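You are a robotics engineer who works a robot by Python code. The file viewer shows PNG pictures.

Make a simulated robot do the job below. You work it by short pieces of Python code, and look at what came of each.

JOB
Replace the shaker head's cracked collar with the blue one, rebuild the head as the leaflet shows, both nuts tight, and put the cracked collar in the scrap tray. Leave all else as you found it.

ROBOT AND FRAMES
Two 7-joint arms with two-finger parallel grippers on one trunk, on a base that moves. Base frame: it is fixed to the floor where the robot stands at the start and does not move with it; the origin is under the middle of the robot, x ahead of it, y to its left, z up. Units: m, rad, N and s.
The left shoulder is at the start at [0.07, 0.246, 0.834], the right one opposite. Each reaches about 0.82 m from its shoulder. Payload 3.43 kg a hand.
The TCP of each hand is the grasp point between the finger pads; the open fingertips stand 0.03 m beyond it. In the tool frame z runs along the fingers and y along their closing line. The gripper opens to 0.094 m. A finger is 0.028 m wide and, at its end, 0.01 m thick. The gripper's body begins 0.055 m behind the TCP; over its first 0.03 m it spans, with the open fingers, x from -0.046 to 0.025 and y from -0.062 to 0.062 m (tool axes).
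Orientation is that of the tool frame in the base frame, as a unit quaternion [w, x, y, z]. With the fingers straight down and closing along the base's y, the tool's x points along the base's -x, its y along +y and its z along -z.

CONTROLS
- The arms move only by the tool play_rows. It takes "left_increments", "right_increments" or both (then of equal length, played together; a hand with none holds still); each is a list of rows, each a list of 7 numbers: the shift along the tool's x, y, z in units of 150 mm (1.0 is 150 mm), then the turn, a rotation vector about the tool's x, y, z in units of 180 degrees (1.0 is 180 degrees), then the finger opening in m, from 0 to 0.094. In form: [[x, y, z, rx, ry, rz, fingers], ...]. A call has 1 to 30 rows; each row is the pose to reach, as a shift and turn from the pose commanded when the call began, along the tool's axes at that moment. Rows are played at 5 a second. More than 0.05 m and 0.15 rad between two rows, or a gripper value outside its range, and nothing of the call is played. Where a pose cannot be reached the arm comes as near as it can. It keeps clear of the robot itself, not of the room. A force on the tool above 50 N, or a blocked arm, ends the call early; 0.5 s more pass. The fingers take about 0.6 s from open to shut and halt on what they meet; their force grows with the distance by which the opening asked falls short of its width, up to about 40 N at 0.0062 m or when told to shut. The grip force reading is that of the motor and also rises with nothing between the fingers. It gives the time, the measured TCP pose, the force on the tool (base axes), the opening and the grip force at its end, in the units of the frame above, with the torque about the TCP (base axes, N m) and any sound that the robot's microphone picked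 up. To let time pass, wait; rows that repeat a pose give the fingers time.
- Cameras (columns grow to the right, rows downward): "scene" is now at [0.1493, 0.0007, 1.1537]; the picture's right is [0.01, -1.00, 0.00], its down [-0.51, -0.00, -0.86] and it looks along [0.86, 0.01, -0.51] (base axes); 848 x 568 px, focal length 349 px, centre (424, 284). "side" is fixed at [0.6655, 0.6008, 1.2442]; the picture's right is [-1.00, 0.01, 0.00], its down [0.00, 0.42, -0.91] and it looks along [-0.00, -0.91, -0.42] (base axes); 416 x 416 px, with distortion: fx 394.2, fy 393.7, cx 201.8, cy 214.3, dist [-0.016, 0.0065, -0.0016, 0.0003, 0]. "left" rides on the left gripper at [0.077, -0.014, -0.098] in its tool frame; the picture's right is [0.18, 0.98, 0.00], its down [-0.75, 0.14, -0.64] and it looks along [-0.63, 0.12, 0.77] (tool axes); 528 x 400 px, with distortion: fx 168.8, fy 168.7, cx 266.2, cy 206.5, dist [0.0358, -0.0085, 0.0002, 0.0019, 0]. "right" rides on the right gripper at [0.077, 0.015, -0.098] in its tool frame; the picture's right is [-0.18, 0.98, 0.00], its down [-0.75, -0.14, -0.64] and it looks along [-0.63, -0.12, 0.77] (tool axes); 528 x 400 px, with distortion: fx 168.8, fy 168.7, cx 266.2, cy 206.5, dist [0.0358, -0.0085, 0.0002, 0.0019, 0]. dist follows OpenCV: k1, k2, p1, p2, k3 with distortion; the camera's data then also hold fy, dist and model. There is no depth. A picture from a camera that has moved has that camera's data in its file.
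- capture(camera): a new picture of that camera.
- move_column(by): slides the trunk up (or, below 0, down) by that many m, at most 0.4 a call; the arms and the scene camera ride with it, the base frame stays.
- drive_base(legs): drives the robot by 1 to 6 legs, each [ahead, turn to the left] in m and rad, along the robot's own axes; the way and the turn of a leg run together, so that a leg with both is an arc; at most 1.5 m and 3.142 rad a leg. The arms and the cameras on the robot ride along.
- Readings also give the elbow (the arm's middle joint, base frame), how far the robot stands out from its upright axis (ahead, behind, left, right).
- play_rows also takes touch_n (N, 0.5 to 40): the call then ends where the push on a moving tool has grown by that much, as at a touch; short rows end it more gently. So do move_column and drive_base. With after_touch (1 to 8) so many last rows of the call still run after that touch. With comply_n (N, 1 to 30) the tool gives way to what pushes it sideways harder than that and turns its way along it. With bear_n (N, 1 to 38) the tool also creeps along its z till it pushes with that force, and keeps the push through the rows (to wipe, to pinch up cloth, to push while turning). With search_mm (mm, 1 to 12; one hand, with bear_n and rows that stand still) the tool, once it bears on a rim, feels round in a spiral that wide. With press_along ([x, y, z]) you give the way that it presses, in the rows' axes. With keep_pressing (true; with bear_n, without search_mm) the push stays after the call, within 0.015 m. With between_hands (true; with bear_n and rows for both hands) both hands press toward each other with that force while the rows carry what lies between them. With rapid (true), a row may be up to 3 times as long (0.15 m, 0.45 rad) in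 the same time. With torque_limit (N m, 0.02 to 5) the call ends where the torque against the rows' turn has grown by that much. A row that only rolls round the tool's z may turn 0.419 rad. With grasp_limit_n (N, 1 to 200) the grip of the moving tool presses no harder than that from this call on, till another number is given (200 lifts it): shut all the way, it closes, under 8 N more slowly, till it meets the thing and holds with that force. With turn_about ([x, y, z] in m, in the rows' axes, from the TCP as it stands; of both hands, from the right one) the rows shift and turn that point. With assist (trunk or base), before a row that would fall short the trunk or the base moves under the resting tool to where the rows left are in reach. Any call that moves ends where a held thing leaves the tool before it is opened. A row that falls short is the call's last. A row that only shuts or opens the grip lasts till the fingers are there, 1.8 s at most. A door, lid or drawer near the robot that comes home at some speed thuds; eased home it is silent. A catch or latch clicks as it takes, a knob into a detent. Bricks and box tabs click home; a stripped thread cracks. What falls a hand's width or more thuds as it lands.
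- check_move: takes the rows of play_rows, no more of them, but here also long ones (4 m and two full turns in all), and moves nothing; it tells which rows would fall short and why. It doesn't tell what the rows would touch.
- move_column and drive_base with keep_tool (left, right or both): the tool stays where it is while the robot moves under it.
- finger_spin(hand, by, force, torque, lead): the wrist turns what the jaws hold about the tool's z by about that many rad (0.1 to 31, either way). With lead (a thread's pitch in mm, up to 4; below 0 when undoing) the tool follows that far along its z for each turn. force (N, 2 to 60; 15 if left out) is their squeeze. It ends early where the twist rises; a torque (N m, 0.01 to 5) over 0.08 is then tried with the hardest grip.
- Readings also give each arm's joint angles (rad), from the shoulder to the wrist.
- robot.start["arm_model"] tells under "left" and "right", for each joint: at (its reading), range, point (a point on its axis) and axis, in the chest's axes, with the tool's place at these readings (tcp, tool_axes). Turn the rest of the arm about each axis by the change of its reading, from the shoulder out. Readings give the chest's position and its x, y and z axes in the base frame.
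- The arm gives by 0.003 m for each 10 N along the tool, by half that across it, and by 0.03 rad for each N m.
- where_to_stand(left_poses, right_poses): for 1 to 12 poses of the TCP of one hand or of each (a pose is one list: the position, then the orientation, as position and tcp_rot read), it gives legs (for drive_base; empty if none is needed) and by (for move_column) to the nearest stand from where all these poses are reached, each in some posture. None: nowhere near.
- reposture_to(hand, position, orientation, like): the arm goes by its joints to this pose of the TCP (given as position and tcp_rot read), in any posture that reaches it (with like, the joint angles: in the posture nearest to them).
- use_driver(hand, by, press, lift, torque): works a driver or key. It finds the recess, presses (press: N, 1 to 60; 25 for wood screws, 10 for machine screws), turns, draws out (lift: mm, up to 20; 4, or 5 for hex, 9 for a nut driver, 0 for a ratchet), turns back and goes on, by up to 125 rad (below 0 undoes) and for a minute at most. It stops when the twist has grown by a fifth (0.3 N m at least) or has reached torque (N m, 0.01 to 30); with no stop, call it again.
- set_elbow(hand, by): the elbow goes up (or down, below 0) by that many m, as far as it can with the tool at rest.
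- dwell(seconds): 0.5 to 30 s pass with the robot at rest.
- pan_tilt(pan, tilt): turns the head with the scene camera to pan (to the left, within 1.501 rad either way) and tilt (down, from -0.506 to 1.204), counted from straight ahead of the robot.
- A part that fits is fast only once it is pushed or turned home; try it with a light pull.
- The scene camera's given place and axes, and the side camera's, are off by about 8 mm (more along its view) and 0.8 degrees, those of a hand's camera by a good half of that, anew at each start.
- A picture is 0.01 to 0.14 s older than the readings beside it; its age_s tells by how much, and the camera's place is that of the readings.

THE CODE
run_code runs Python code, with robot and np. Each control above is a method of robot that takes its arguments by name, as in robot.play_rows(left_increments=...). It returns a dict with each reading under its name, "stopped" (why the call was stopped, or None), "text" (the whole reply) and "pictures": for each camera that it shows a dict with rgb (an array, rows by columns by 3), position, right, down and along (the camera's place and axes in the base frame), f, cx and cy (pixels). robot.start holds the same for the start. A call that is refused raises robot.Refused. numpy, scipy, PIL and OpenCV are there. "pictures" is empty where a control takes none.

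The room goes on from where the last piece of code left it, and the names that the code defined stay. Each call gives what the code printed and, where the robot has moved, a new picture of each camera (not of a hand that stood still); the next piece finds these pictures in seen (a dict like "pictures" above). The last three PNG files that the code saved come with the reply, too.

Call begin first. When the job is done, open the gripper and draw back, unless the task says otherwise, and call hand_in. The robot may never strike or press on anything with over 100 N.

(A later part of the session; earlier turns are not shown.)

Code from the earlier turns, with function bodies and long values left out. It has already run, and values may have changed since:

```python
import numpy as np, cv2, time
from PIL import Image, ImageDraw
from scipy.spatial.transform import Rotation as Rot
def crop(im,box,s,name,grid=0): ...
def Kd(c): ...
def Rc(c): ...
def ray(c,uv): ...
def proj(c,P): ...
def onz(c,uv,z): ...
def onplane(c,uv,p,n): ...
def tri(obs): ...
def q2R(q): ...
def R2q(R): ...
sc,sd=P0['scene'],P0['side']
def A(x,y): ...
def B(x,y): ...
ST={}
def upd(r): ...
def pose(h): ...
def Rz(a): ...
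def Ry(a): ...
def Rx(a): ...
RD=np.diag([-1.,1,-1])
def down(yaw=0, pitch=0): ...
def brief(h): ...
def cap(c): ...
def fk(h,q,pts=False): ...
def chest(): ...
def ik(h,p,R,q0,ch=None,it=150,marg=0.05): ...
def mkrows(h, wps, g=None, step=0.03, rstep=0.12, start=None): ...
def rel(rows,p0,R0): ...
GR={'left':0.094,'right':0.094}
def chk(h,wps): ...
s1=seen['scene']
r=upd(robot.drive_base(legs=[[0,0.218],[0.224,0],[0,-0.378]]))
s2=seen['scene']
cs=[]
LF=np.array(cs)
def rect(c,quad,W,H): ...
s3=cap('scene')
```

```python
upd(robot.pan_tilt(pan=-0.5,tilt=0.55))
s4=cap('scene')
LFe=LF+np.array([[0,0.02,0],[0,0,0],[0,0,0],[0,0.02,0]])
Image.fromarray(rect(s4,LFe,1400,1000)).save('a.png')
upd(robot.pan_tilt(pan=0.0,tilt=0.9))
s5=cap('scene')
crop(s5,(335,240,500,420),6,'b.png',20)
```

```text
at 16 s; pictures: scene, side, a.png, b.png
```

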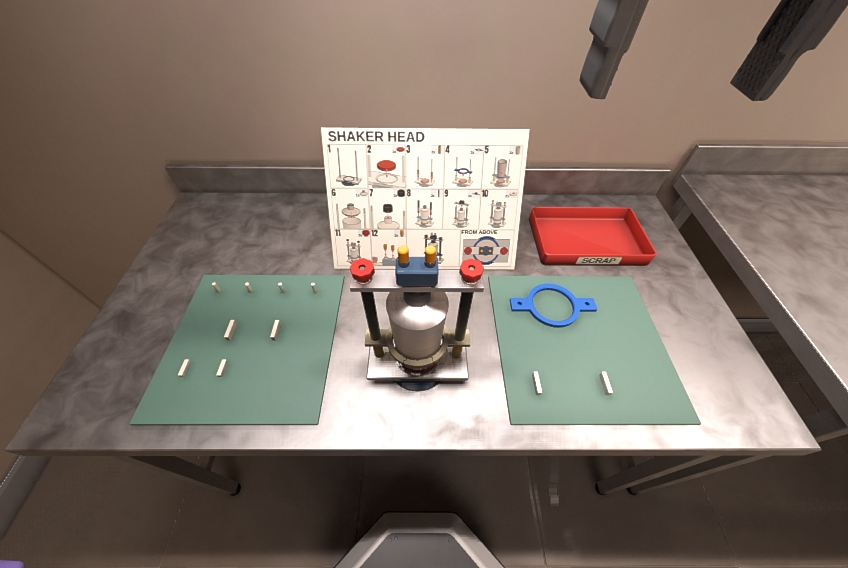

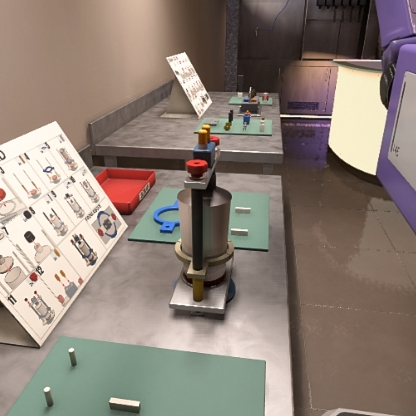

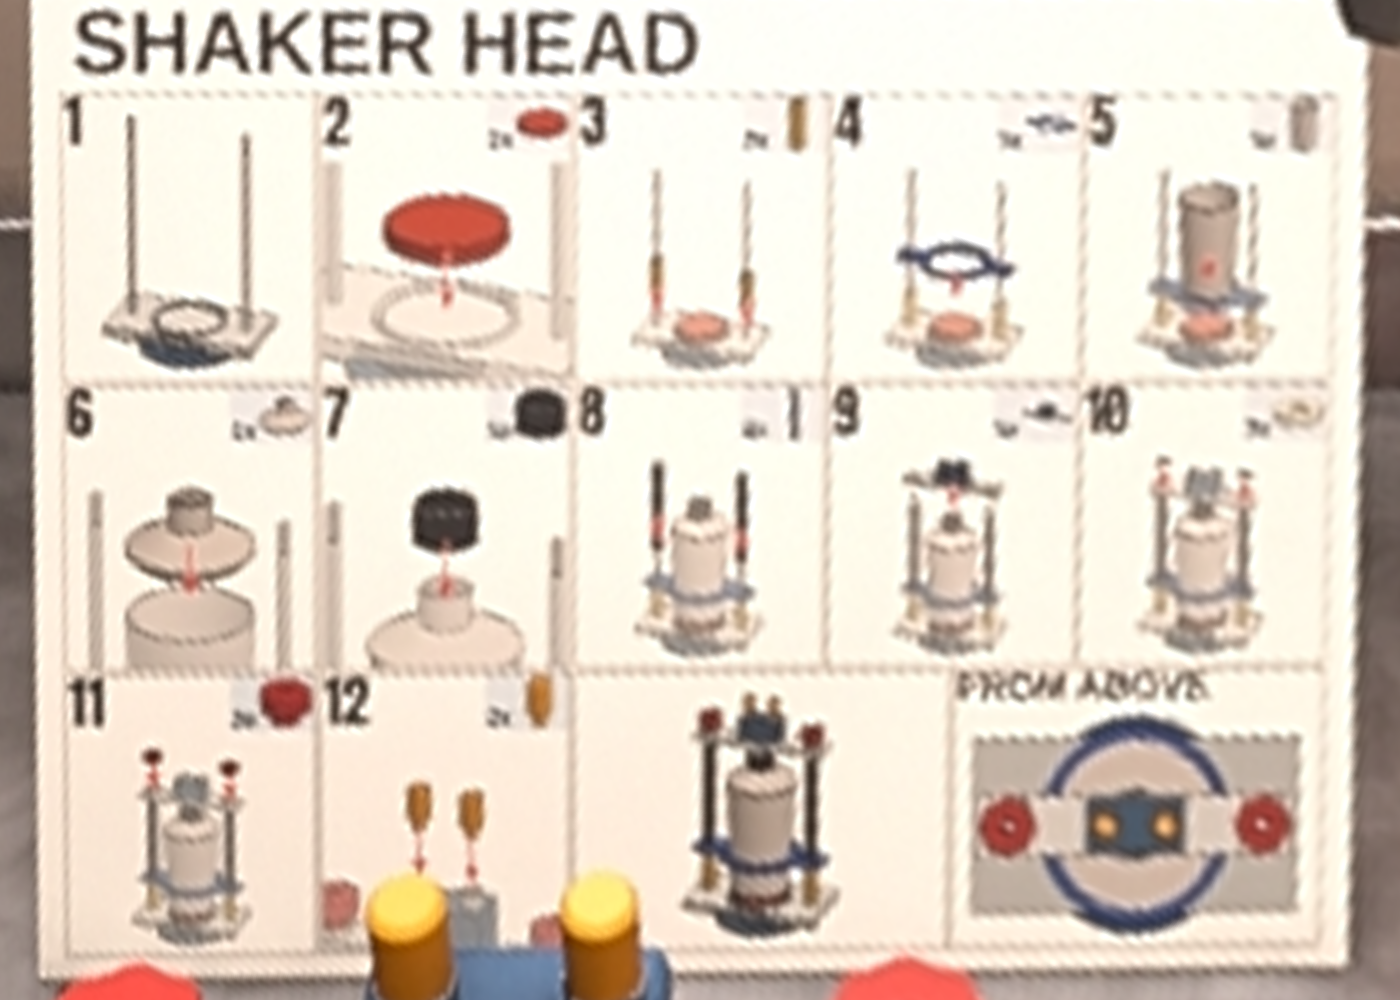

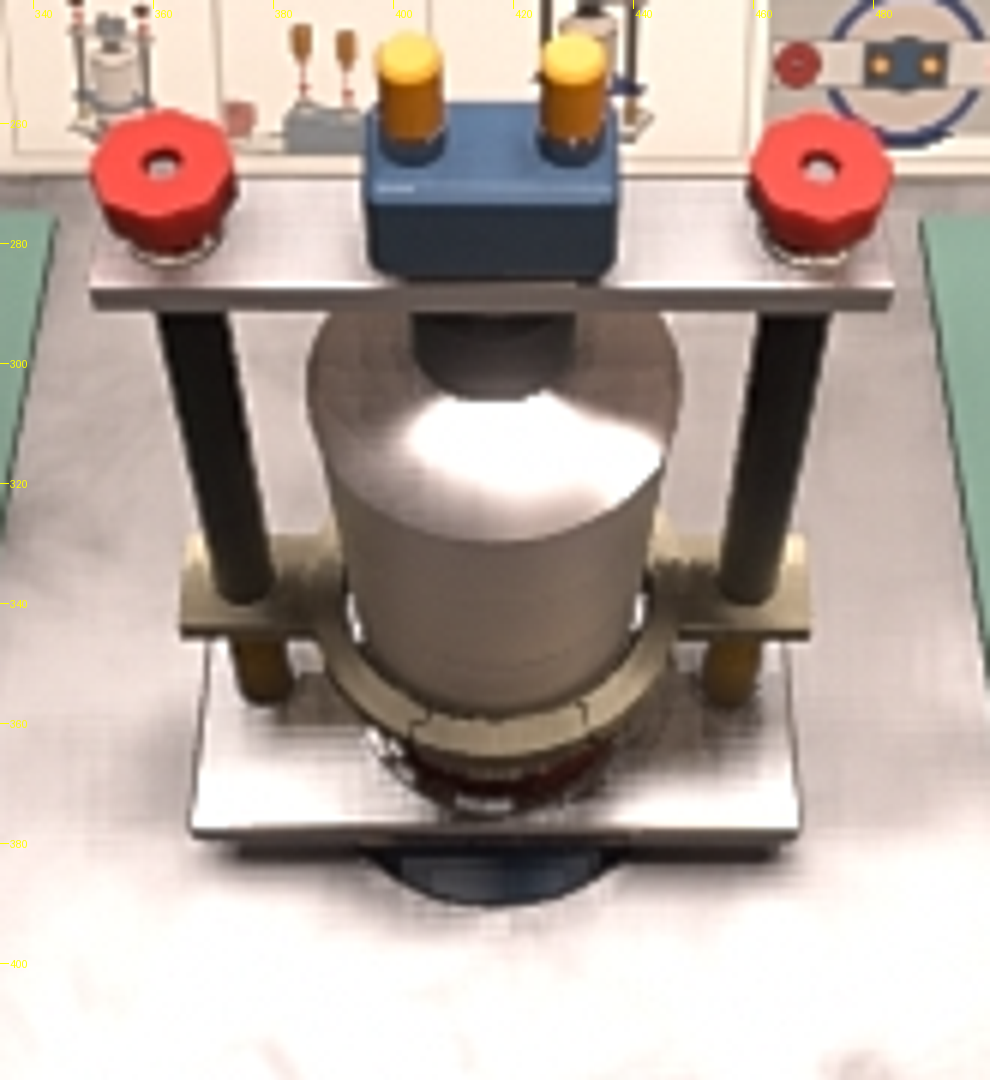

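```python
src4 = r'''
TH=-9.4
O=np.array([0.657,-0.02,0]); RW=Rz(TH)
def W(u,v,z): return O+RW@np.array([u,v,z])
def toW(p): return RW.T@(np.array(p)-O)
def D(yaw=0,pitch=0,roll=0): return RW@Rz(yaw)@Ry(-pitch)@Rx(roll)@RD
def bw(h):
    p,R=pose(h); Rw=RW.T@R
    print(h,'W',toW(p),'x',Rw[:,0].round(3),'z',Rw[:,2].round(3),'F',(RW.T@np.array(ST[h+'_ft_force'])).round(1),'M',(RW.T@np.array(ST[h+'_moment'])).round(2),'gap',ST[h+'_finger_gap'],'gf',ST[h+'_grasp_force'],'| stop:',ST.get('stopped'))
def extra(r):
    keys=('time','left_','right_','trunk travel','robot x','stands out','chest ','head pan')
    t=[l for l in r['text'].split('\n') if not l.startswith(keys) and l.strip()]
    if t: print('   >>',' | '.join(t))
def go(h,wps,g=None,step=0.03,rstep=0.12,quiet=False,hold=0,**kw):
    if isinstance(wps,tuple): wps=[wps]
    rows=mkrows(h,wps,g,step,rstep)
    rows+= [rows[-1]]*hold
    p0,R0=pose(h)
    while rows:
        ch,rows=rows[:30],rows[30:]
        r=upd(robot.play_rows(**{h+'_increments':rel(ch,p0,R0)},**kw)); GR[h]=ch[-1][2]
        extra(r)
        if r['stopped']: break
        p0,R0=ch[-1][0],ch[-1][1]
    if not quiet: bw(h)
    return r
def grip(h,g,n=1,**kw):
    r=upd(robot.play_rows(**{h+'_increments':[[0,0,0,0,0,0,float(g)]]*n},**kw)); GR[h]=g; extra(r); bw(h); return r
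VIEWS=[]
def snap(h,tag=''):
    c=cap(h); c=dict(c); c['cam']=h; c['tag']=tag
    if h in('left','right'): c['tp'],c['tR']=pose(h); c['gap']=ST[h+'_finger_gap']
    VIEWS.append(c); return c
'''
open('h4.py','w').write(src4); exec(src4)
bw('left');bw('right')
print(toW(ST['chest position']))
for h in('left','right'):
    c=snap(h); print(c['tR'].T@(c['position']-c['tp']), (c['tR'].T@Rc(c)).T)
for h,s in(('left',1),('right',-1)):
  for (u,v,z,yaw,pit) in [(0,0.075*s,1.2,0,0),(0,0.075*s,1.06,0,0),(0,0,1.06,90,0),(0,0,1.06,-90,0),(0.22,0.3*s,0.95,0,0),(0,0.25*s,0.81,0,0),(0,0.25*s,0.81,90,0),(0,0.25*s,0.81,-90,0),(0,0,0.93,0,90),(0,0,0.93,-45*s,90),(0,0,0.93,0,45)]:
    q,e,m=ik(h,W(u,v,z),D(yaw,pit),ST[h+'_joint angles']); print(h,u,v,z,yaw,pit,q.round(2),round(e,4),round(m,2))
```

```text
left W [0.0769 0.1497 1.356 ] x [-1.     0.004 -0.002] z [ 0.002  0.    -1.   ] F [ 0.1 -0.3 -0.7] M [-0.02  0.04 -0.06] gap 0.0939 gf 0.0 | stop: None
right W [-0.0517 -0.1714  1.3324] x [-1.     0.002  0.   ] z [-0.     0.002 -1.   ] F [ 0.  -0.3 -0.4] M [-0.01  0.01  0.  ] gap 0.094 gf 0.2 | stop: None
[-0.4425 -0.0049  1.1337]
[ 0.0781 -0.0153 -0.0976] [[ 0.1839  0.983  -0.0008]
 [-0.7547  0.1407 -0.6409]
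 [-0.6298  0.1186  0.7677]]
[ 0.0764  0.0155 -0.0979] [[-0.1849  0.9828 -0.0007]
 [-0.7527 -0.1421 -0.6429]
 [-0.6319 -0.1184  0.7659]]
left 0 0.075 1.2 0 0 [ 2.47  0.46  1.2   1.59 -0.11 -2.04  1.69] 0.0 0.5
left 0 0.075 1.06 0 0 [ 2.28  0.53  1.12  1.85 -0.5  -1.66  1.63] 0.0 0.66
left 0 0 1.06 90 0 [ 2.73 -0.08  0.64  1.7   0.14 -1.25  2.64] 0.0 0.24
left 0 0 1.06 -90 0 [ 2.19  0.32  1.23  1.7  -0.49 -1.68  0.17] 0.0 0.72
left 0.22 0.3 0.95 0 0 [ 1.99  0.31  0.44  0.84 -0.13 -1.48  0.53] 0.0 0.71
left 0 0.25 0.81 0 0 [ 2.28  0.37  0.18  1.97 -0.78 -0.56  0.84] 0.0 0.54
left 0 0.25 0.81 90 0 [ 2.31  0.04 -0.01  1.97  0.04 -0.39  1.7 ] 0.0 0.44
left 0 0.25 0.81 -90 0 [ 2.08  0.82  0.55  1.97 -1.19 -1.01 -0.36] 0.0 0.54
left 0 0 0.93 0 90 [ 1.92 -0.2   0.7   2.1  -0.56  2.48 -1.46] 0.0 0.2
left 0 0 0.93 -45 90 [ 1.78  0.54  0.65  2.23 -1.22  1.35 -1.12] 0.0 0.28
left 0 0 0.93 0 45 [ 2.1   0.18  0.97  2.17  0.55  1.45 -1.38] 0.0 0.34
right 0 -0.075 1.2 0 0 [ 2.46  0.42  1.21  1.56 -0.1  -2.03  1.69] 0.0 0.5
right 0 -0.075 1.06 0 0 [ 2.26  0.5   1.15  1.83 -0.5  -1.66  1.64] 0.0 0.68
right 0 0 1.06 90 0 [ 2.17  0.28  1.25  1.66 -0.49 -1.69  0.18] 0.0 0.69
right 0 0 1.06 -90 0 [ 2.71 -0.11  0.66  1.66  0.15 -1.27  2.66] 0.0 0.26
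right 0.22 -0.3 0.95 0 0 [ 1.89  0.41  0.79  0.83 -0.42 -1.59  0.69] 0.0 0.79
right 0 -0.25 0.81 0 0 [ 1.96  0.87  0.71  1.97 -1.23 -1.14  1.28] 0.0 0.55
right 0 -0.25 0.81 90 0 [ 1.82  0.96  0.89  1.97 -1.27 -1.26 -0.25] 0.0 0.55
right 0 -0.25 0.81 -90 0 [ 2.3   0.05  0.04  1.97 -0.08 -0.4   1.82] 0.0 0.45
right 0 0 0.93 0 90 [ 1.19  0.31  1.2   2.07 -2.72 -2.4   2.71] 0.0 0.14
right 0 0 0.93 45 90 [-0.14  0.38  2.52  2.21 -2.58 -0.36 -0.13] 0.0279 0.05
right 0 0 0.93 0 45 [ 1.79  0.3   1.2   2.14 -1.78 -1.76  2.53] 0.0 0.37
at 16 s; pictures: none, as the robot has not moved
```

```python
src5 = r'''
CMD={'left':None,'right':None}
def cpose(h): return CMD[h] if CMD[h] is not None else pose(h)
def go(h,wps,g=None,step=0.03,rstep=0.12,quiet=False,hold=0,**kw):
    if isinstance(wps,tuple): wps=[wps]
    p0,R0=cpose(h)
    rows=mkrows(h,wps,g,step,rstep,start=(p0,R0))
    rows+= [rows[-1]]*hold
    while rows:
        ch,rows=rows[:30],rows[30:]
        r=upd(robot.play_rows(**{h+'_increments':rel(ch,p0,R0)},**kw)); GR[h]=ch[-1][2]
        extra(r)
        p0,R0=ch[-1][0],ch[-1][1]; CMD[h]=(p0,R0)
        if r['stopped'] or 'bear_n' in kw or 'comply_n' in kw or np.linalg.norm(pose(h)[0]-p0)>0.008: CMD[h]=None; print('   (cmd reset)'); break
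    if not quiet: bw(h); dev(h)
    return r
def fkw(h):
    tp,TR=fk(h,ST[h+'_joint angles']); cp,cR=chest(); return cR@tp+cp,cR@TR
def dev(h):
    if CMD[h] is None: return
    p,R=pose(h); pc,Rm=CMD[h]; pf,Rf=fkw(h)
    print('    meas-cmd mm',(RW.T@(p-pc)*1000).round(1),'mrad',(RW.T@Rot.from_matrix(R@Rm.T).as_rotvec()*1000).round(1),' fk-cmd',(RW.T@(pf-pc)*1000).round(1),'q',np.round(ST[h+'_joint angles'],2),'elb',toW(ST[h+'_elbow']).round(2),'chest z',ST['chest position'][2])
def snap(h,tag=''):
    c=cap(h); c=dict(c); c['cam']=h; c['tag']=tag
    if h in('left','right'): c['tp'],c['tR']=pose(h); c['gap']=ST[h+'_finger_gap']; c['cmd']=CMD[h]; c['fk']=fkw(h)
    VIEWS.append(c); return c
def sheet(cs,name,box=(0,0,528,260),s=1.5,cols=2,rot=False):
    ims=[crop(c,box,s,None) for c in cs]; w,h=ims[0].size
    if rot: ims=[i.rotate(180) for i in ims]
    S=Image.new('RGB',(w*cols,h*((len(ims)+cols-1)//cols)))
    for i,m in enumerate(ims): S.paste(m,((i%cols)*w,(i//cols)*h))
    S.save(name)
'''
open('h5.py','w').write(src5); exec(src5)
cl=[]
for (u,v,z,yaw,pit) in [(0.0,0.25,1.2,0,0),(0.0,0.075,1.17,0,0),(0.0,0.2,1.08,-60,0),(0.05,0.28,1.0,-30,0),(0.05,0.32,0.95,0,0),(0.1,0.32,0.92,30,0)]:
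    if len(cl)==2: go('left',(W(0,0.2,1.17),D(-30,0)),quiet=True)
    go('left',(W(u,v,z),D(yaw,pit)))
    cl.append(snap('left'))
sheet(cl,'a.png')
```

```text
>> left joints allow a turn about the tool's z of: [5.061, -1.745]
left W [-0.0008  0.2485  1.1988] x [-1.     0.004 -0.004] z [ 0.004  0.    -1.   ] F [-0.   0.7 -0.2] M [-0.04 -0.03  0.  ] gap 0.0939 gf 0.1 | stop: None
    meas-cmd mm [-0.8 -1.5 -1.2] mrad [ 0.3 -4.  -4.2]  fk-cmd [-0.8 -2.2 -1.2] q [ 2.96  0.61  0.5   1.74 -0.02 -1.88  1.11] elb [-0.3   0.4   1.37] chest z 1.1336
   >> left joints allow a turn about the tool's z of: [5.585, -1.92]
left W [-0.0027  0.0755  1.1673] x [-1.     0.004  0.   ] z [ 0.  0. -1.] F [-0.4  0.4  0.2] M [-0.03 -0.   -0.03] gap 0.0939 gf 0.0 | stop: None
    meas-cmd mm [-2.7  0.5 -2.7] mrad [ 0.  -0.  -4.2]  fk-cmd [-2.7  1.2 -2.6] q [ 2.66  0.38  0.91  1.68 -0.06 -1.75  1.43] elb [-0.22  0.33  1.37] chest z 1.1335
   >> left joints allow a turn about the tool's z of: [4.712, -2.443]
   >> left joints allow a turn about the tool's z of: [4.189, -3.316]
left W [-0.0017  0.2008  1.078 ] x [-0.498  0.867  0.001] z [-0.003 -0.001 -1.   ] F [ 0.4  0.2 -0.4] M [0.03 0.01 0.02] gap 0.0939 gf 0.1 | stop: None
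    meas-cmd mm [-1.7  0.8 -2. ] mrad [-1.   2.7 -2.5]  fk-cmd [-1.  -0.3 -1. ] q [ 2.4   0.9   1.02  1.97 -0.49 -1.84  0.46] elb [-0.22  0.45  1.27] chest z 1.1342
   >> left joints allow a turn about the tool's z of: [4.014, -3.665]
left W [0.0497 0.2797 0.9959] x [-0.865  0.502  0.002] z [-0.005 -0.005 -1.   ] F [ 0.7  0.1 -0.3] M [-0.02  0.01  0.  ] gap 0.0939 gf 0.1 | stop: None
    meas-cmd mm [-0.3 -0.3 -4.1] mrad [-5.2  5.  -2. ]  fk-cmd [-0.2 -1.1 -4. ] q [ 2.28  0.99  0.86  1.84 -0.73 -1.67  0.67] elb [-0.22  0.47  1.24] chest z 1.1345
   >> left joints allow a turn about the tool's z of: [4.189, -3.316]
left W [0.0503 0.3211 0.9467] x [-1.     0.004  0.004] z [-0.004 -0.    -1.   ] F [-0.6 -0.2  0. ] M [-0.02 -0.01  0.01] gap 0.0939 gf 0.0 | stop: None
    meas-cmd mm [ 0.3  1.1 -3.3] mrad [-0.3  4.  -4.2]  fk-cmd [ 1.6  0.6 -2.4] q [ 2.26  1.05  0.75  1.83 -0.84 -1.56  1.06] elb [-0.23  0.48  1.22] chest z 1.1325
   >> left joints allow a turn about the tool's z of: [4.712, -2.793]
left W [0.1    0.3198 0.919 ] x [-0.867 -0.499  0.006] z [-0.006 -0.    -1.   ] F [-0.3  0.5  0.6] M [0.02 0.   0.01] gap 0.0939 gf 0.0 | stop: None
    meas-cmd mm [ 0.  -0.2 -1. ] mrad [-0.1  6.3 -1.6]  fk-cmd [-0.2 -0.9 -0.9] q [ 2.14  0.86  0.71  1.6  -0.78 -1.41  1.43] elb [-0.19  0.45  1.22] chest z 1.1337
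at 28 s; pictures: scene, left, side, a.png
```

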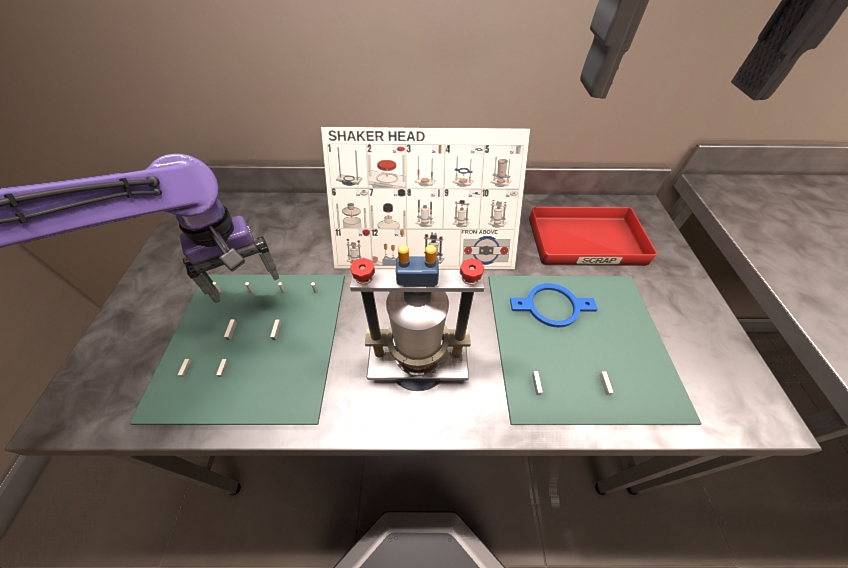

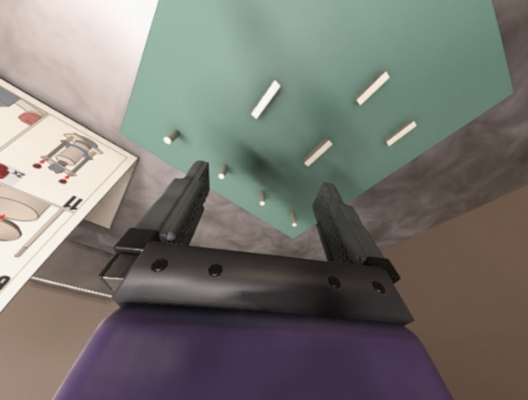

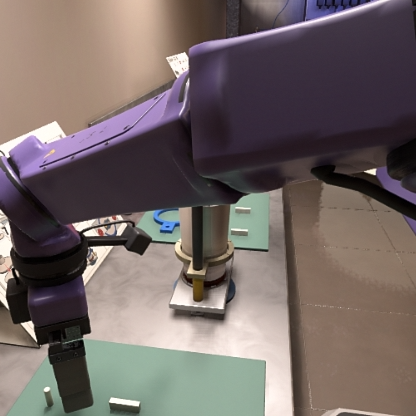

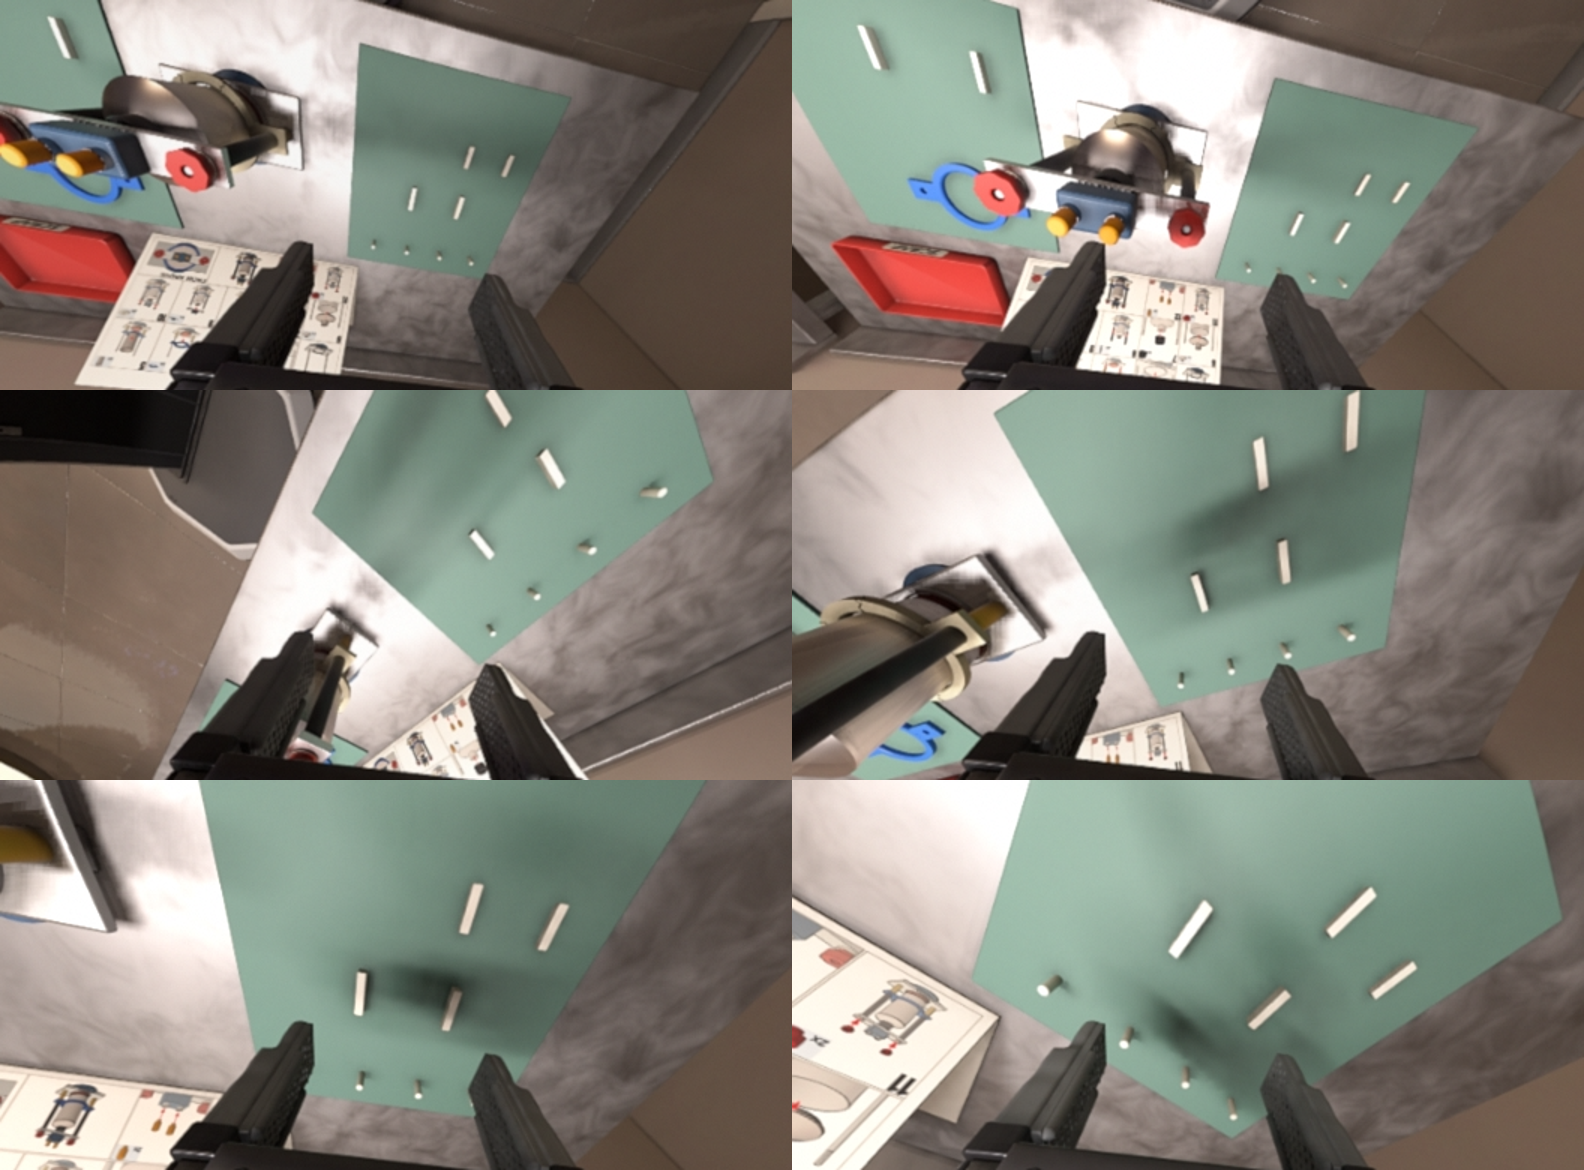

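```python
def extra(r):
    keys=('time','left_','right_','trunk travel','robot x','stands out','chest ','head pan','left joints allow','right joints allow')
    t=[l for l in r['text'].split('\n') if not l.startswith(keys) and l.strip()]
    if t: print('   >>',' | '.join(t))
h='left'
go(h,(W(0.05,0.3,0.95),D(0,0)))
for i in range(2):
    upd(robot.dwell(seconds=1.0)); dev(h)
for i in range(2):
    go(h,(W(0.05,0.3,0.95),D(0,0)),hold=3,quiet=True); dev(h)
for d in [(0.001,0,0),(0.002,0,0),(0.002,0.001,0),(0.002,0.002,0),(0,0,0),(0,0,0.01),(0,0,0),(0,0,-0.01),(0,0,0),(0,0,0.05),(0,0,0)]:
    print(d,end=''); go(h,(W(0.05+d[0],0.3+d[1],0.95+d[2]),D(0,0)),hold=2,quiet=True); dev(h)
```

```text
left W [0.0498 0.2997 0.9497] x [-1.    -0.004 -0.002] z [ 0.002 -0.002 -1.   ] F [-0.5  0.5 -0.1] M [ 0.03 -0.04  0.02] gap 0.0939 gf 0.0 | stop: None
    meas-cmd mm [-0.2 -0.3 -0.3] mrad [-1.8 -2.2  3.9]  fk-cmd [-0.  -1.1  1.1] q [ 2.27  1.    0.75  1.85 -0.83 -1.52  1.1 ] elb [-0.23  0.47  1.23] chest z 1.1331
    meas-cmd mm [ 0.1 -0.1 -0.8] mrad [-2.  -0.2  5.9]  fk-cmd [-0.1 -1.1  0.2] q [ 2.26  1.    0.75  1.85 -0.83 -1.52  1.1 ] elb [-0.22  0.47  1.22] chest z 1.1331
    meas-cmd mm [ 0.1 -0.1 -0.8] mrad [-2.  -0.2  5.9]  fk-cmd [-0.1 -1.1  0.2] q [ 2.26  1.    0.75  1.85 -0.83 -1.52  1.1 ] elb [-0.22  0.47  1.22] chest z 1.1331
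    meas-cmd mm [-0.4  0.6  0.4] mrad [-2.  -0.2  5.9]  fk-cmd [-0.1 -1.1  0.2] q [ 2.26  1.    0.75  1.85 -0.83 -1.52  1.1 ] elb [-0.22  0.47  1.22] chest z 1.1331
    meas-cmd mm [-0.4  0.6  0.4] mrad [-2.  -0.2  5.9]  fk-cmd [-0.1 -1.1  0.2] q [ 2.26  1.    0.75  1.85 -0.83 -1.52  1.1 ] elb [-0.22  0.47  1.22] chest z 1.1331
(0.001, 0, 0)    meas-cmd mm [ 0.3  0.1 -0.8] mrad [-2.  -0.2  5.9]  fk-cmd [ 0.8 -1.2  1.1] q [ 2.26  1.    0.75  1.84 -0.83 -1.52  1.1 ] elb [-0.22  0.47  1.22] chest z 1.1331
(0.002, 0, 0)    meas-cmd mm [-0.8  0.1 -0.8] mrad [-2.  -0.2  5.9]  fk-cmd [-0.4 -0.9  1.1] q [ 2.26  1.    0.75  1.84 -0.83 -1.52  1.1 ] elb [-0.22  0.47  1.22] chest z 1.1331
(0.002, 0.001, 0)    meas-cmd mm [ 0.5 -0.1  0. ] mrad [-2.  -0.2  5.9]  fk-cmd [-0.6 -0.6  0.5] q [ 2.26  1.    0.75  1.84 -0.83 -1.52  1.1 ] elb [-0.22  0.47  1.22] chest z 1.1331
(0.002, 0.002, 0)    meas-cmd mm [ 0.6 -1.1 -0.2] mrad [-2.  -0.2  5.9]  fk-cmd [-0.6 -1.9 -0.3] q [ 2.26  1.    0.75  1.84 -0.83 -1.52  1.1 ] elb [-0.22  0.47  1.22] chest z 1.1331
(0, 0, 0)    meas-cmd mm [-0.3 -1.2 -1.1] mrad [-2.  -0.2  5.9]  fk-cmd [-0.3 -1.1 -0.6] q [ 2.26  1.    0.74  1.85 -0.83 -1.52  1.1 ] elb [-0.22  0.47  1.22] chest z 1.1331
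(0, 0, 0.01)    meas-cmd mm [-0.  -1.2 -1.6] mrad [-2.  -0.2 -4.2]  fk-cmd [-0.2 -2.7  0. ] q [ 2.29  1.    0.75  1.85 -0.81 -1.54  1.1 ] elb [-0.23  0.48  1.23] chest z 1.1331
(0, 0, 0)    meas-cmd mm [-1.1 -1.7 -1.2] mrad [-2.  -0.2 -4.2]  fk-cmd [-1.1 -2.5 -0.3] q [ 2.27  1.    0.74  1.85 -0.83 -1.52  1.1 ] elb [-0.22  0.47  1.23] chest z 1.1331
(0, 0, -0.01)    meas-cmd mm [-1.8 -2.2 -1.8] mrad [-2.  -0.2 -4.2]  fk-cmd [-2.5 -1.9 -0.2] q [ 2.23  1.01  0.76  1.86 -0.87 -1.51  1.1 ] elb [-0.22  0.48  1.22] chest z 1.1346
(0, 0, 0)    meas-cmd mm [-0.3 -2.8  0.1] mrad [-2.  -0.2 -4.2]  fk-cmd [-1.9 -3.   0.5] q [ 2.25  1.01  0.76  1.85 -0.84 -1.53  1.11] elb [-0.22  0.47  1.22] chest z 1.1346
(0, 0, 0.05)    meas-cmd mm [0.5 0.5 0.2] mrad [-4.  -0.3 -4.2]  fk-cmd [-0.8 -0.3 -0. ] q [ 2.35  1.01  0.78  1.83 -0.72 -1.66  1.13] elb [-0.23  0.47  1.24] chest z 1.1344
(0, 0, 0)    meas-cmd mm [-0.6 -0.1  0.9] mrad [-2.  -0.2 -4.2]  fk-cmd [-0.7 -0.1  1.5] q [ 2.26  1.    0.75  1.84 -0.83 -1.52  1.09] elb [-0.22  0.47  1.23] chest z 1.1345
at 41 s; pictures: scene, left, side
```

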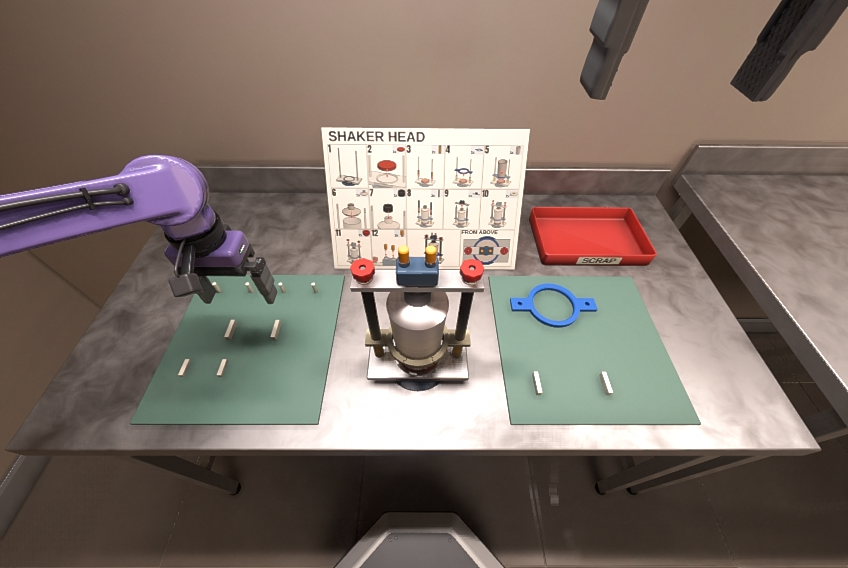

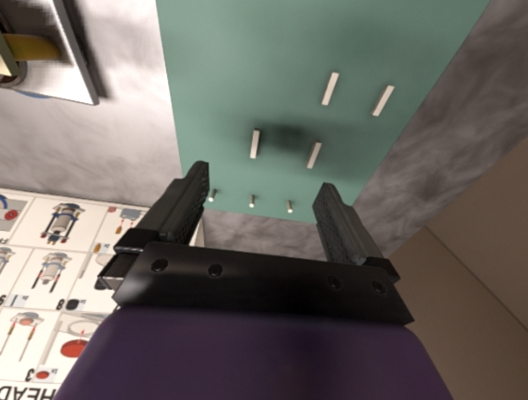

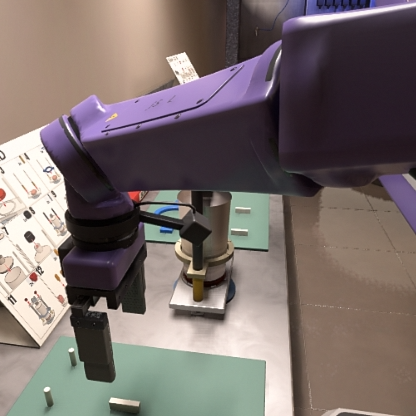

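```python
def snap(h,tag=''):
    c=cap(h); c=dict(c); c['cam']=h; c['tag']=tag
    if h in('left','right'): c['tp'],c['tR']=pose(h); c['gap']=ST[h+'_finger_gap']; c['cmd']=CMD[h]; c['fk']=fkw(h)
    c['id']=len(VIEWS); VIEWS.append(c); return c
for i,c in enumerate(VIEWS): c['id']=i
h='left'
cl2=[]
for (u,v,z,yaw,pit,rol) in [(0.1,0.30,0.93,0,-20,0),(0.14,0.33,0.90,0,20,0),(0.08,0.30,0.93,-45,0,0),(0.08,0.26,0.93,-90,0,0),(0.08,0.27,0.93,-90,20,0),(0.08,0.34,0.95,0,0,20),(0.08,0.33,0.95,0,0,-15),(0.08,0.38,0.93,50,0,0),(0.08,0.40,0.93,90,0,0),(0.17,0.31,0.88,0,0,0)]:
    go(h,(W(u,v,z),D(yaw,pit,rol)),hold=2,quiet=True); dev(h)
    cl2.append(snap(h))
sheet(cl2,'a.png',s=1.0,cols=3)
go(h,(W(0.0,0.3,1.15),D(0,0)))
```

```text
meas-cmd mm [-1.3  0.2 -0.5] mrad [-3.4  5.7 -2.1]  fk-cmd [ 0.2 -1.8  0.7] q [ 1.99  0.64  0.78  1.25 -0.33 -1.86  0.95] elb [-0.14  0.39  1.22] chest z 1.1333
    meas-cmd mm [ 0.6 -1.1 -1.6] mrad [ 2.3  2.5 -0.1]  fk-cmd [ 0.7 -0.4 -2.2] q [ 2.06  0.98  0.78  1.69 -1.29 -1.04  0.96] elb [-0.2   0.47  1.2 ] chest z 1.1341
    meas-cmd mm [ 0.1  1.3 -1.4] mrad [-1.2 -3.8  2.5]  fk-cmd [ 0.9 -0.5  0.6] q [ 2.11  0.95  0.84  1.71 -0.86 -1.5   0.26] elb [-0.2   0.46  1.21] chest z 1.1344
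    meas-cmd mm [-0.1 -1.5 -0.4] mrad [1.1 4.3 1.2]  fk-cmd [-0.1 -0.5  0.5] q [ 2.    0.9   0.99  1.73 -0.88 -1.55 -0.39] elb [-0.18  0.45  1.2 ] chest z 1.135
    meas-cmd mm [-0.6 -0.5 -1.2] mrad [ 1.1 -0.5 -2.6]  fk-cmd [-0.8 -0.5  0.4] q [ 1.87  1.08  1.12  1.68 -0.73 -1.42 -0.7 ] elb [-0.21  0.48  1.17] chest z 1.1373
    meas-cmd mm [-0.5  0.6 -0.2] mrad [-0.2 -1.8  1.2]  fk-cmd [-0.6 -0.2 -0.4] q [ 2.23  0.82  0.7   1.73 -0.94 -1.68  1.23] elb [-0.19  0.44  1.24] chest z 1.1329
    meas-cmd mm [ 0.4 -0.1 -1.4] mrad [-0.1  2.4 -1.9]  fk-cmd [-0.2 -0.2 -0.9] q [ 2.13  1.1   0.85  1.63 -0.65 -1.49  0.79] elb [-0.23  0.49  1.2 ] chest z 1.1328
    meas-cmd mm [-2.2  0.1 -2.3] mrad [ 2.7 -0.7  4.5]  fk-cmd [-0.8  0.2 -2.4] q [ 2.26  1.02  0.63  1.64 -0.82 -1.46  1.7 ] elb [-0.23  0.48  1.22] chest z 1.1324
    meas-cmd mm [-0.3  1.  -1.8] mrad [ 0.  -0.   2.7]  fk-cmd [-0.3  0.8 -1.9] q [ 2.33  0.99  0.51  1.6  -0.76 -1.41  2.3 ] elb [-0.23  0.48  1.23] chest z 1.1326
    meas-cmd mm [ 0.   0.8 -1.9] mrad [-0.5  6.  -4.2]  fk-cmd [ 0.2  1.  -1.7] q [ 1.82  0.68  0.94  1.19 -0.78 -1.45  0.8 ] elb [-0.13  0.4   1.17] chest z 1.1326
left W [-0.0013  0.301   1.1488] x [-1.    -0.002  0.002] z [-0.002 -0.    -1.   ] F [0.2 0.6 0.2] M [-0.02 -0.02  0.03] gap 0.0939 gf 0.1 | stop: None
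    meas-cmd mm [-1.3  1.  -1.2] mrad [-0.2  2.   1.9]  fk-cmd [-1.8  1.1 -0.6] q [ 2.69  1.03  0.83  1.84 -0.29 -2.12  1.37] elb [-0.28  0.48  1.28] chest z 1.1341
at 65 s; pictures: scene, left, side, a.png
```

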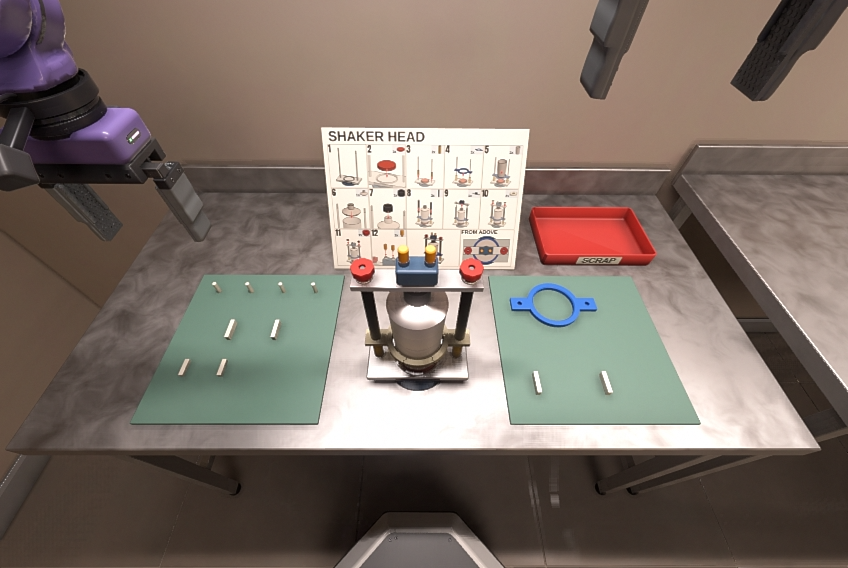

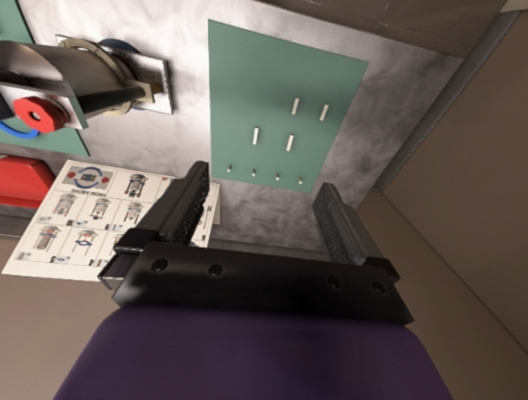

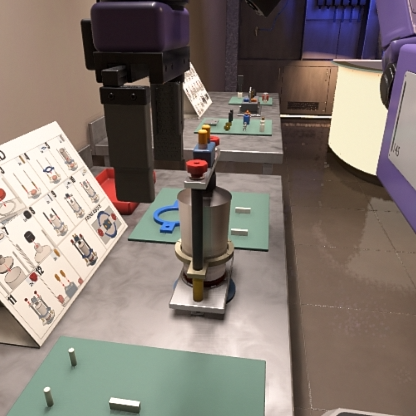

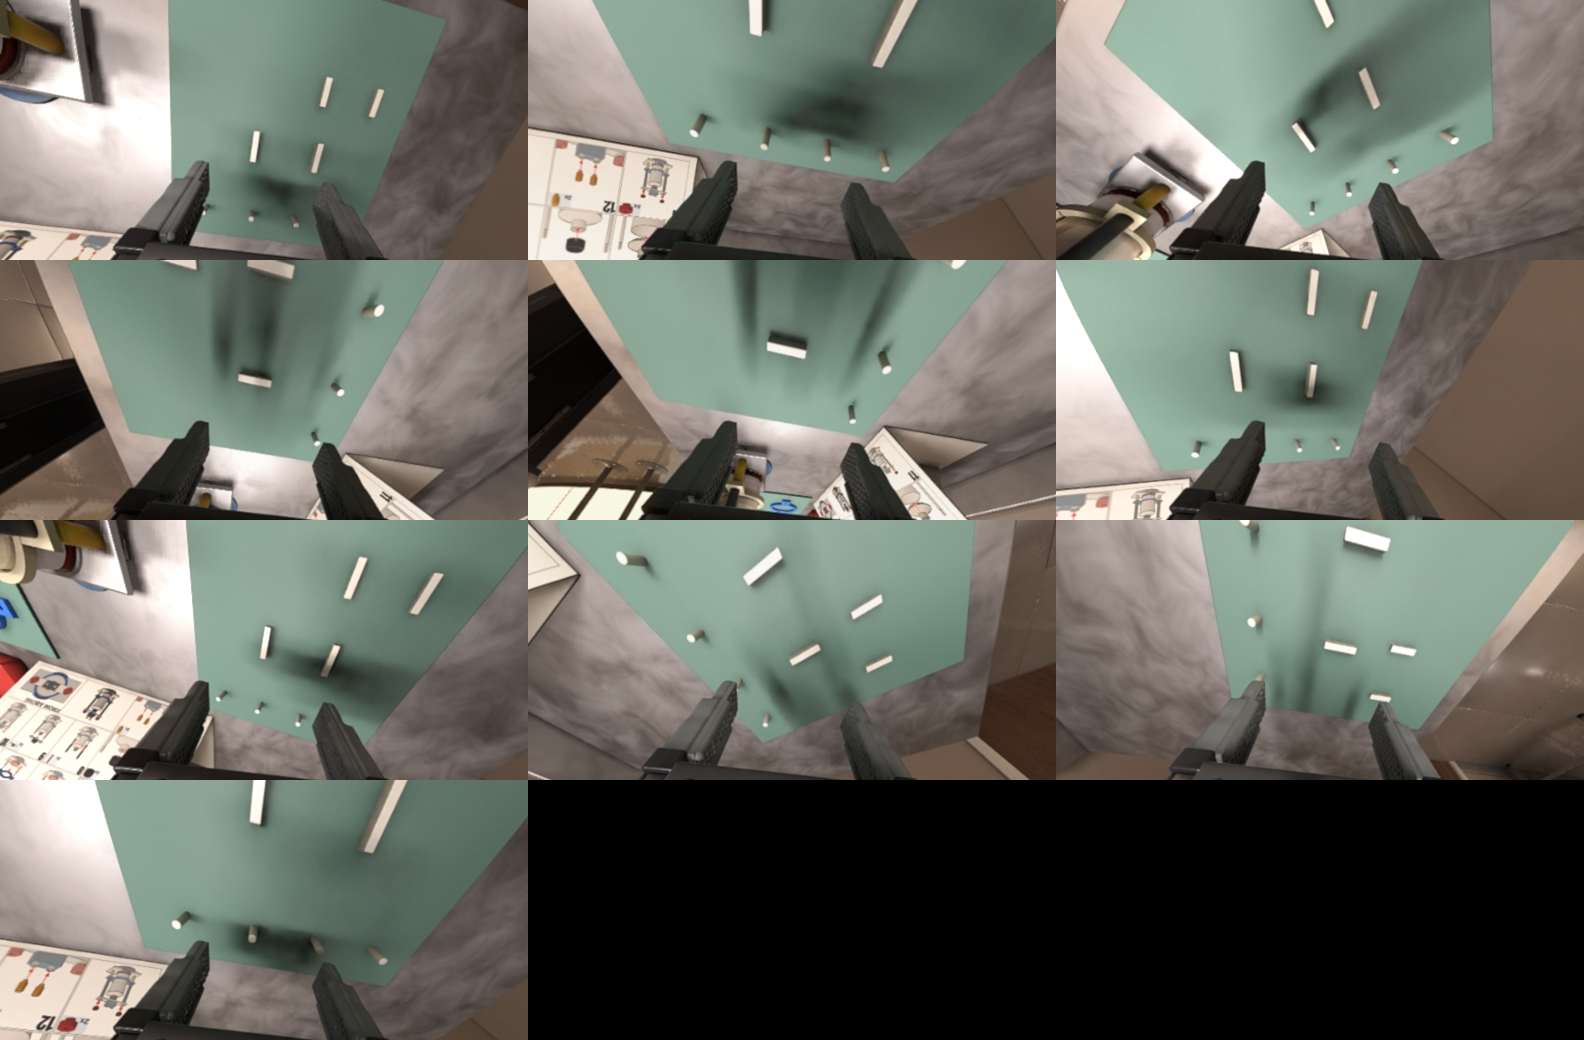

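```python
h='right'
cr=[]
go(h,(W(0.0,-0.075,1.25),D(0,0)),quiet=True)
for (u,v,z,yaw,pit,rol) in [(0.03,-0.075,1.16,0,0,0),(0.0,0.0,1.16,60,0,0),(0.0,-0.2,1.16,0,0,0),(0.1,-0.30,1.0,0,0,0),(0.1,-0.30,0.93,0,-20,0),(0.14,-0.31,0.90,0,20,0),(0.1,-0.28,0.93,45,0,0),(0.1,-0.25,0.93,90,0,0),(0.1,-0.26,0.93,90,20,0),(0.1,-0.32,0.95,0,0,-20),(0.1,-0.31,0.95,0,0,15),(0.1,-0.34,0.93,-50,0,0),(0.1,-0.36,0.93,-90,0,0),(0.17,-0.29,0.88,0,0,0)]:
    go(h,(W(u,v,z),D(yaw,pit,rol)),hold=2,quiet=True); dev(h)
    cr.append(snap(h))
sheet(cr,'b.png',s=1.0,cols=3)
go(h,(W(0.0,-0.3,1.15),D(0,0)))
```

```text
meas-cmd mm [-2.4  0.4 -2.3] mrad [ 2.2 -1.8 -2.1]  fk-cmd [-2.2  0.5 -3.8] q [ 2.49  0.35  1.02  1.55 -0.15 -1.82  1.48] elb [-0.19 -0.33  1.35] chest z 1.1322
    meas-cmd mm [-0.1 -0.2 -1.8] mrad [-4.4 -0.6 -0.6]  fk-cmd [-0.5  0.1 -1.7] q [ 2.3   0.26  1.32  1.5  -0.24 -1.95  0.75] elb [-0.15 -0.3   1.32] chest z 1.1345
    meas-cmd mm [-0.8  0.5 -1.3] mrad [-2.  -0.2 -0.1]  fk-cmd [-2.6  1.4 -0.9] q [ 2.62  0.74  0.93  1.82 -0.22 -1.93  1.45] elb [-0.24 -0.43  1.32] chest z 1.1348
    meas-cmd mm [ 0.5 -0.3  0.5] mrad [-2.  -0.2  1.9]  fk-cmd [ 0.3 -0.4  1.3] q [ 2.21  0.84  0.86  1.59 -0.66 -1.65  1.05] elb [-0.2  -0.45  1.24] chest z 1.1346
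    meas-cmd mm [-0.2 -1.1 -0.9] mrad [-0.5 -0.3 -0.4]  fk-cmd [-0.  -0.3  1.3] q [ 1.96  0.63  0.83  1.25 -0.35 -1.87  0.98] elb [-0.14 -0.41  1.21] chest z 1.135
    meas-cmd mm [ 1.  -1.7 -2.1] mrad [ 0.6 -0.  -0.6]  fk-cmd [-0.5 -1.7  0.3] q [ 2.04  0.92  0.81  1.71 -1.3  -1.06  1.04] elb [-0.19 -0.47  1.2 ] chest z 1.134
    meas-cmd mm [ 0.1  0.5 -0.4] mrad [1.8 0.9 2.6]  fk-cmd [-0.1  0.9 -1.1] q [ 2.01  0.84  0.95  1.62 -0.84 -1.52  0.3 ] elb [-0.18 -0.45  1.21] chest z 1.1333
    meas-cmd mm [-1.5  0.1 -3.3] mrad [-2.8 -0.2 -0.1]  fk-cmd [-0.7  0.4 -3.2] q [ 1.92  0.81  1.07  1.63 -0.88 -1.57 -0.38] elb [-0.16 -0.44  1.19] chest z 1.1333
    meas-cmd mm [-0.4  0.6 -1.5] mrad [-1.   0.1  0.2]  fk-cmd [-1.   0.2 -1.3] q [ 1.79  0.99  1.21  1.6  -0.73 -1.44 -0.68] elb [-0.19 -0.48  1.17] chest z 1.1347
    meas-cmd mm [ 0.1 -1.9 -0.7] mrad [ 0.1 -1.3 -4.5]  fk-cmd [-1.1 -1.3 -1.2] q [ 2.16  0.7   0.74  1.63 -0.9  -1.66  1.23] elb [-0.16 -0.42  1.25] chest z 1.1339
    meas-cmd mm [-0.7  0.4 -1.1] mrad [ 0.1 -2.4 -1.9]  fk-cmd [-0.7  0.  -1. ] q [ 2.05  0.99  0.93  1.57 -0.64 -1.46  0.82] elb [-0.21 -0.48  1.2 ] chest z 1.1339
    meas-cmd mm [-1.4 -0.5 -2.3] mrad [-0.   0.  -1.6]  fk-cmd [-1.2 -0.2 -1.3] q [ 2.16  0.87  0.71  1.59 -0.78 -1.43  1.76] elb [-0.19 -0.46  1.23] chest z 1.1346
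    meas-cmd mm [-0.5  0.7 -3.3] mrad [ 4.1  1.8 -0.1]  fk-cmd [-0.1  0.9 -2.3] q [ 2.25  0.82  0.55  1.56 -0.7  -1.34  2.34] elb [-0.2  -0.45  1.25] chest z 1.1348
    meas-cmd mm [-0.5 -1.  -2.3] mrad [-4.3  3.7  1.9]  fk-cmd [-0.9 -1.2 -2.2] q [ 1.81  0.62  0.95  1.21 -0.79 -1.44  0.86] elb [-0.13 -0.4   1.17] chest z 1.1345
right W [-0.0036 -0.3024  1.1498] x [-1.  0. -0.] z [ 0.    -0.002 -1.   ] F [0.5 0.2 0. ] M [-0.    0.01 -0.01] gap 0.094 gf 0.1 | stop: None
    meas-cmd mm [-3.6 -2.4 -0.2] mrad [-2.  -0.2 -0.1]  fk-cmd [-2.6 -2.4 -0.7] q [ 2.66  1.02  0.87  1.84 -0.28 -2.13  1.4 ] elb [-0.28 -0.49  1.28] chest z 1.133
at 99 s; pictures: scene, right, side, b.png
```

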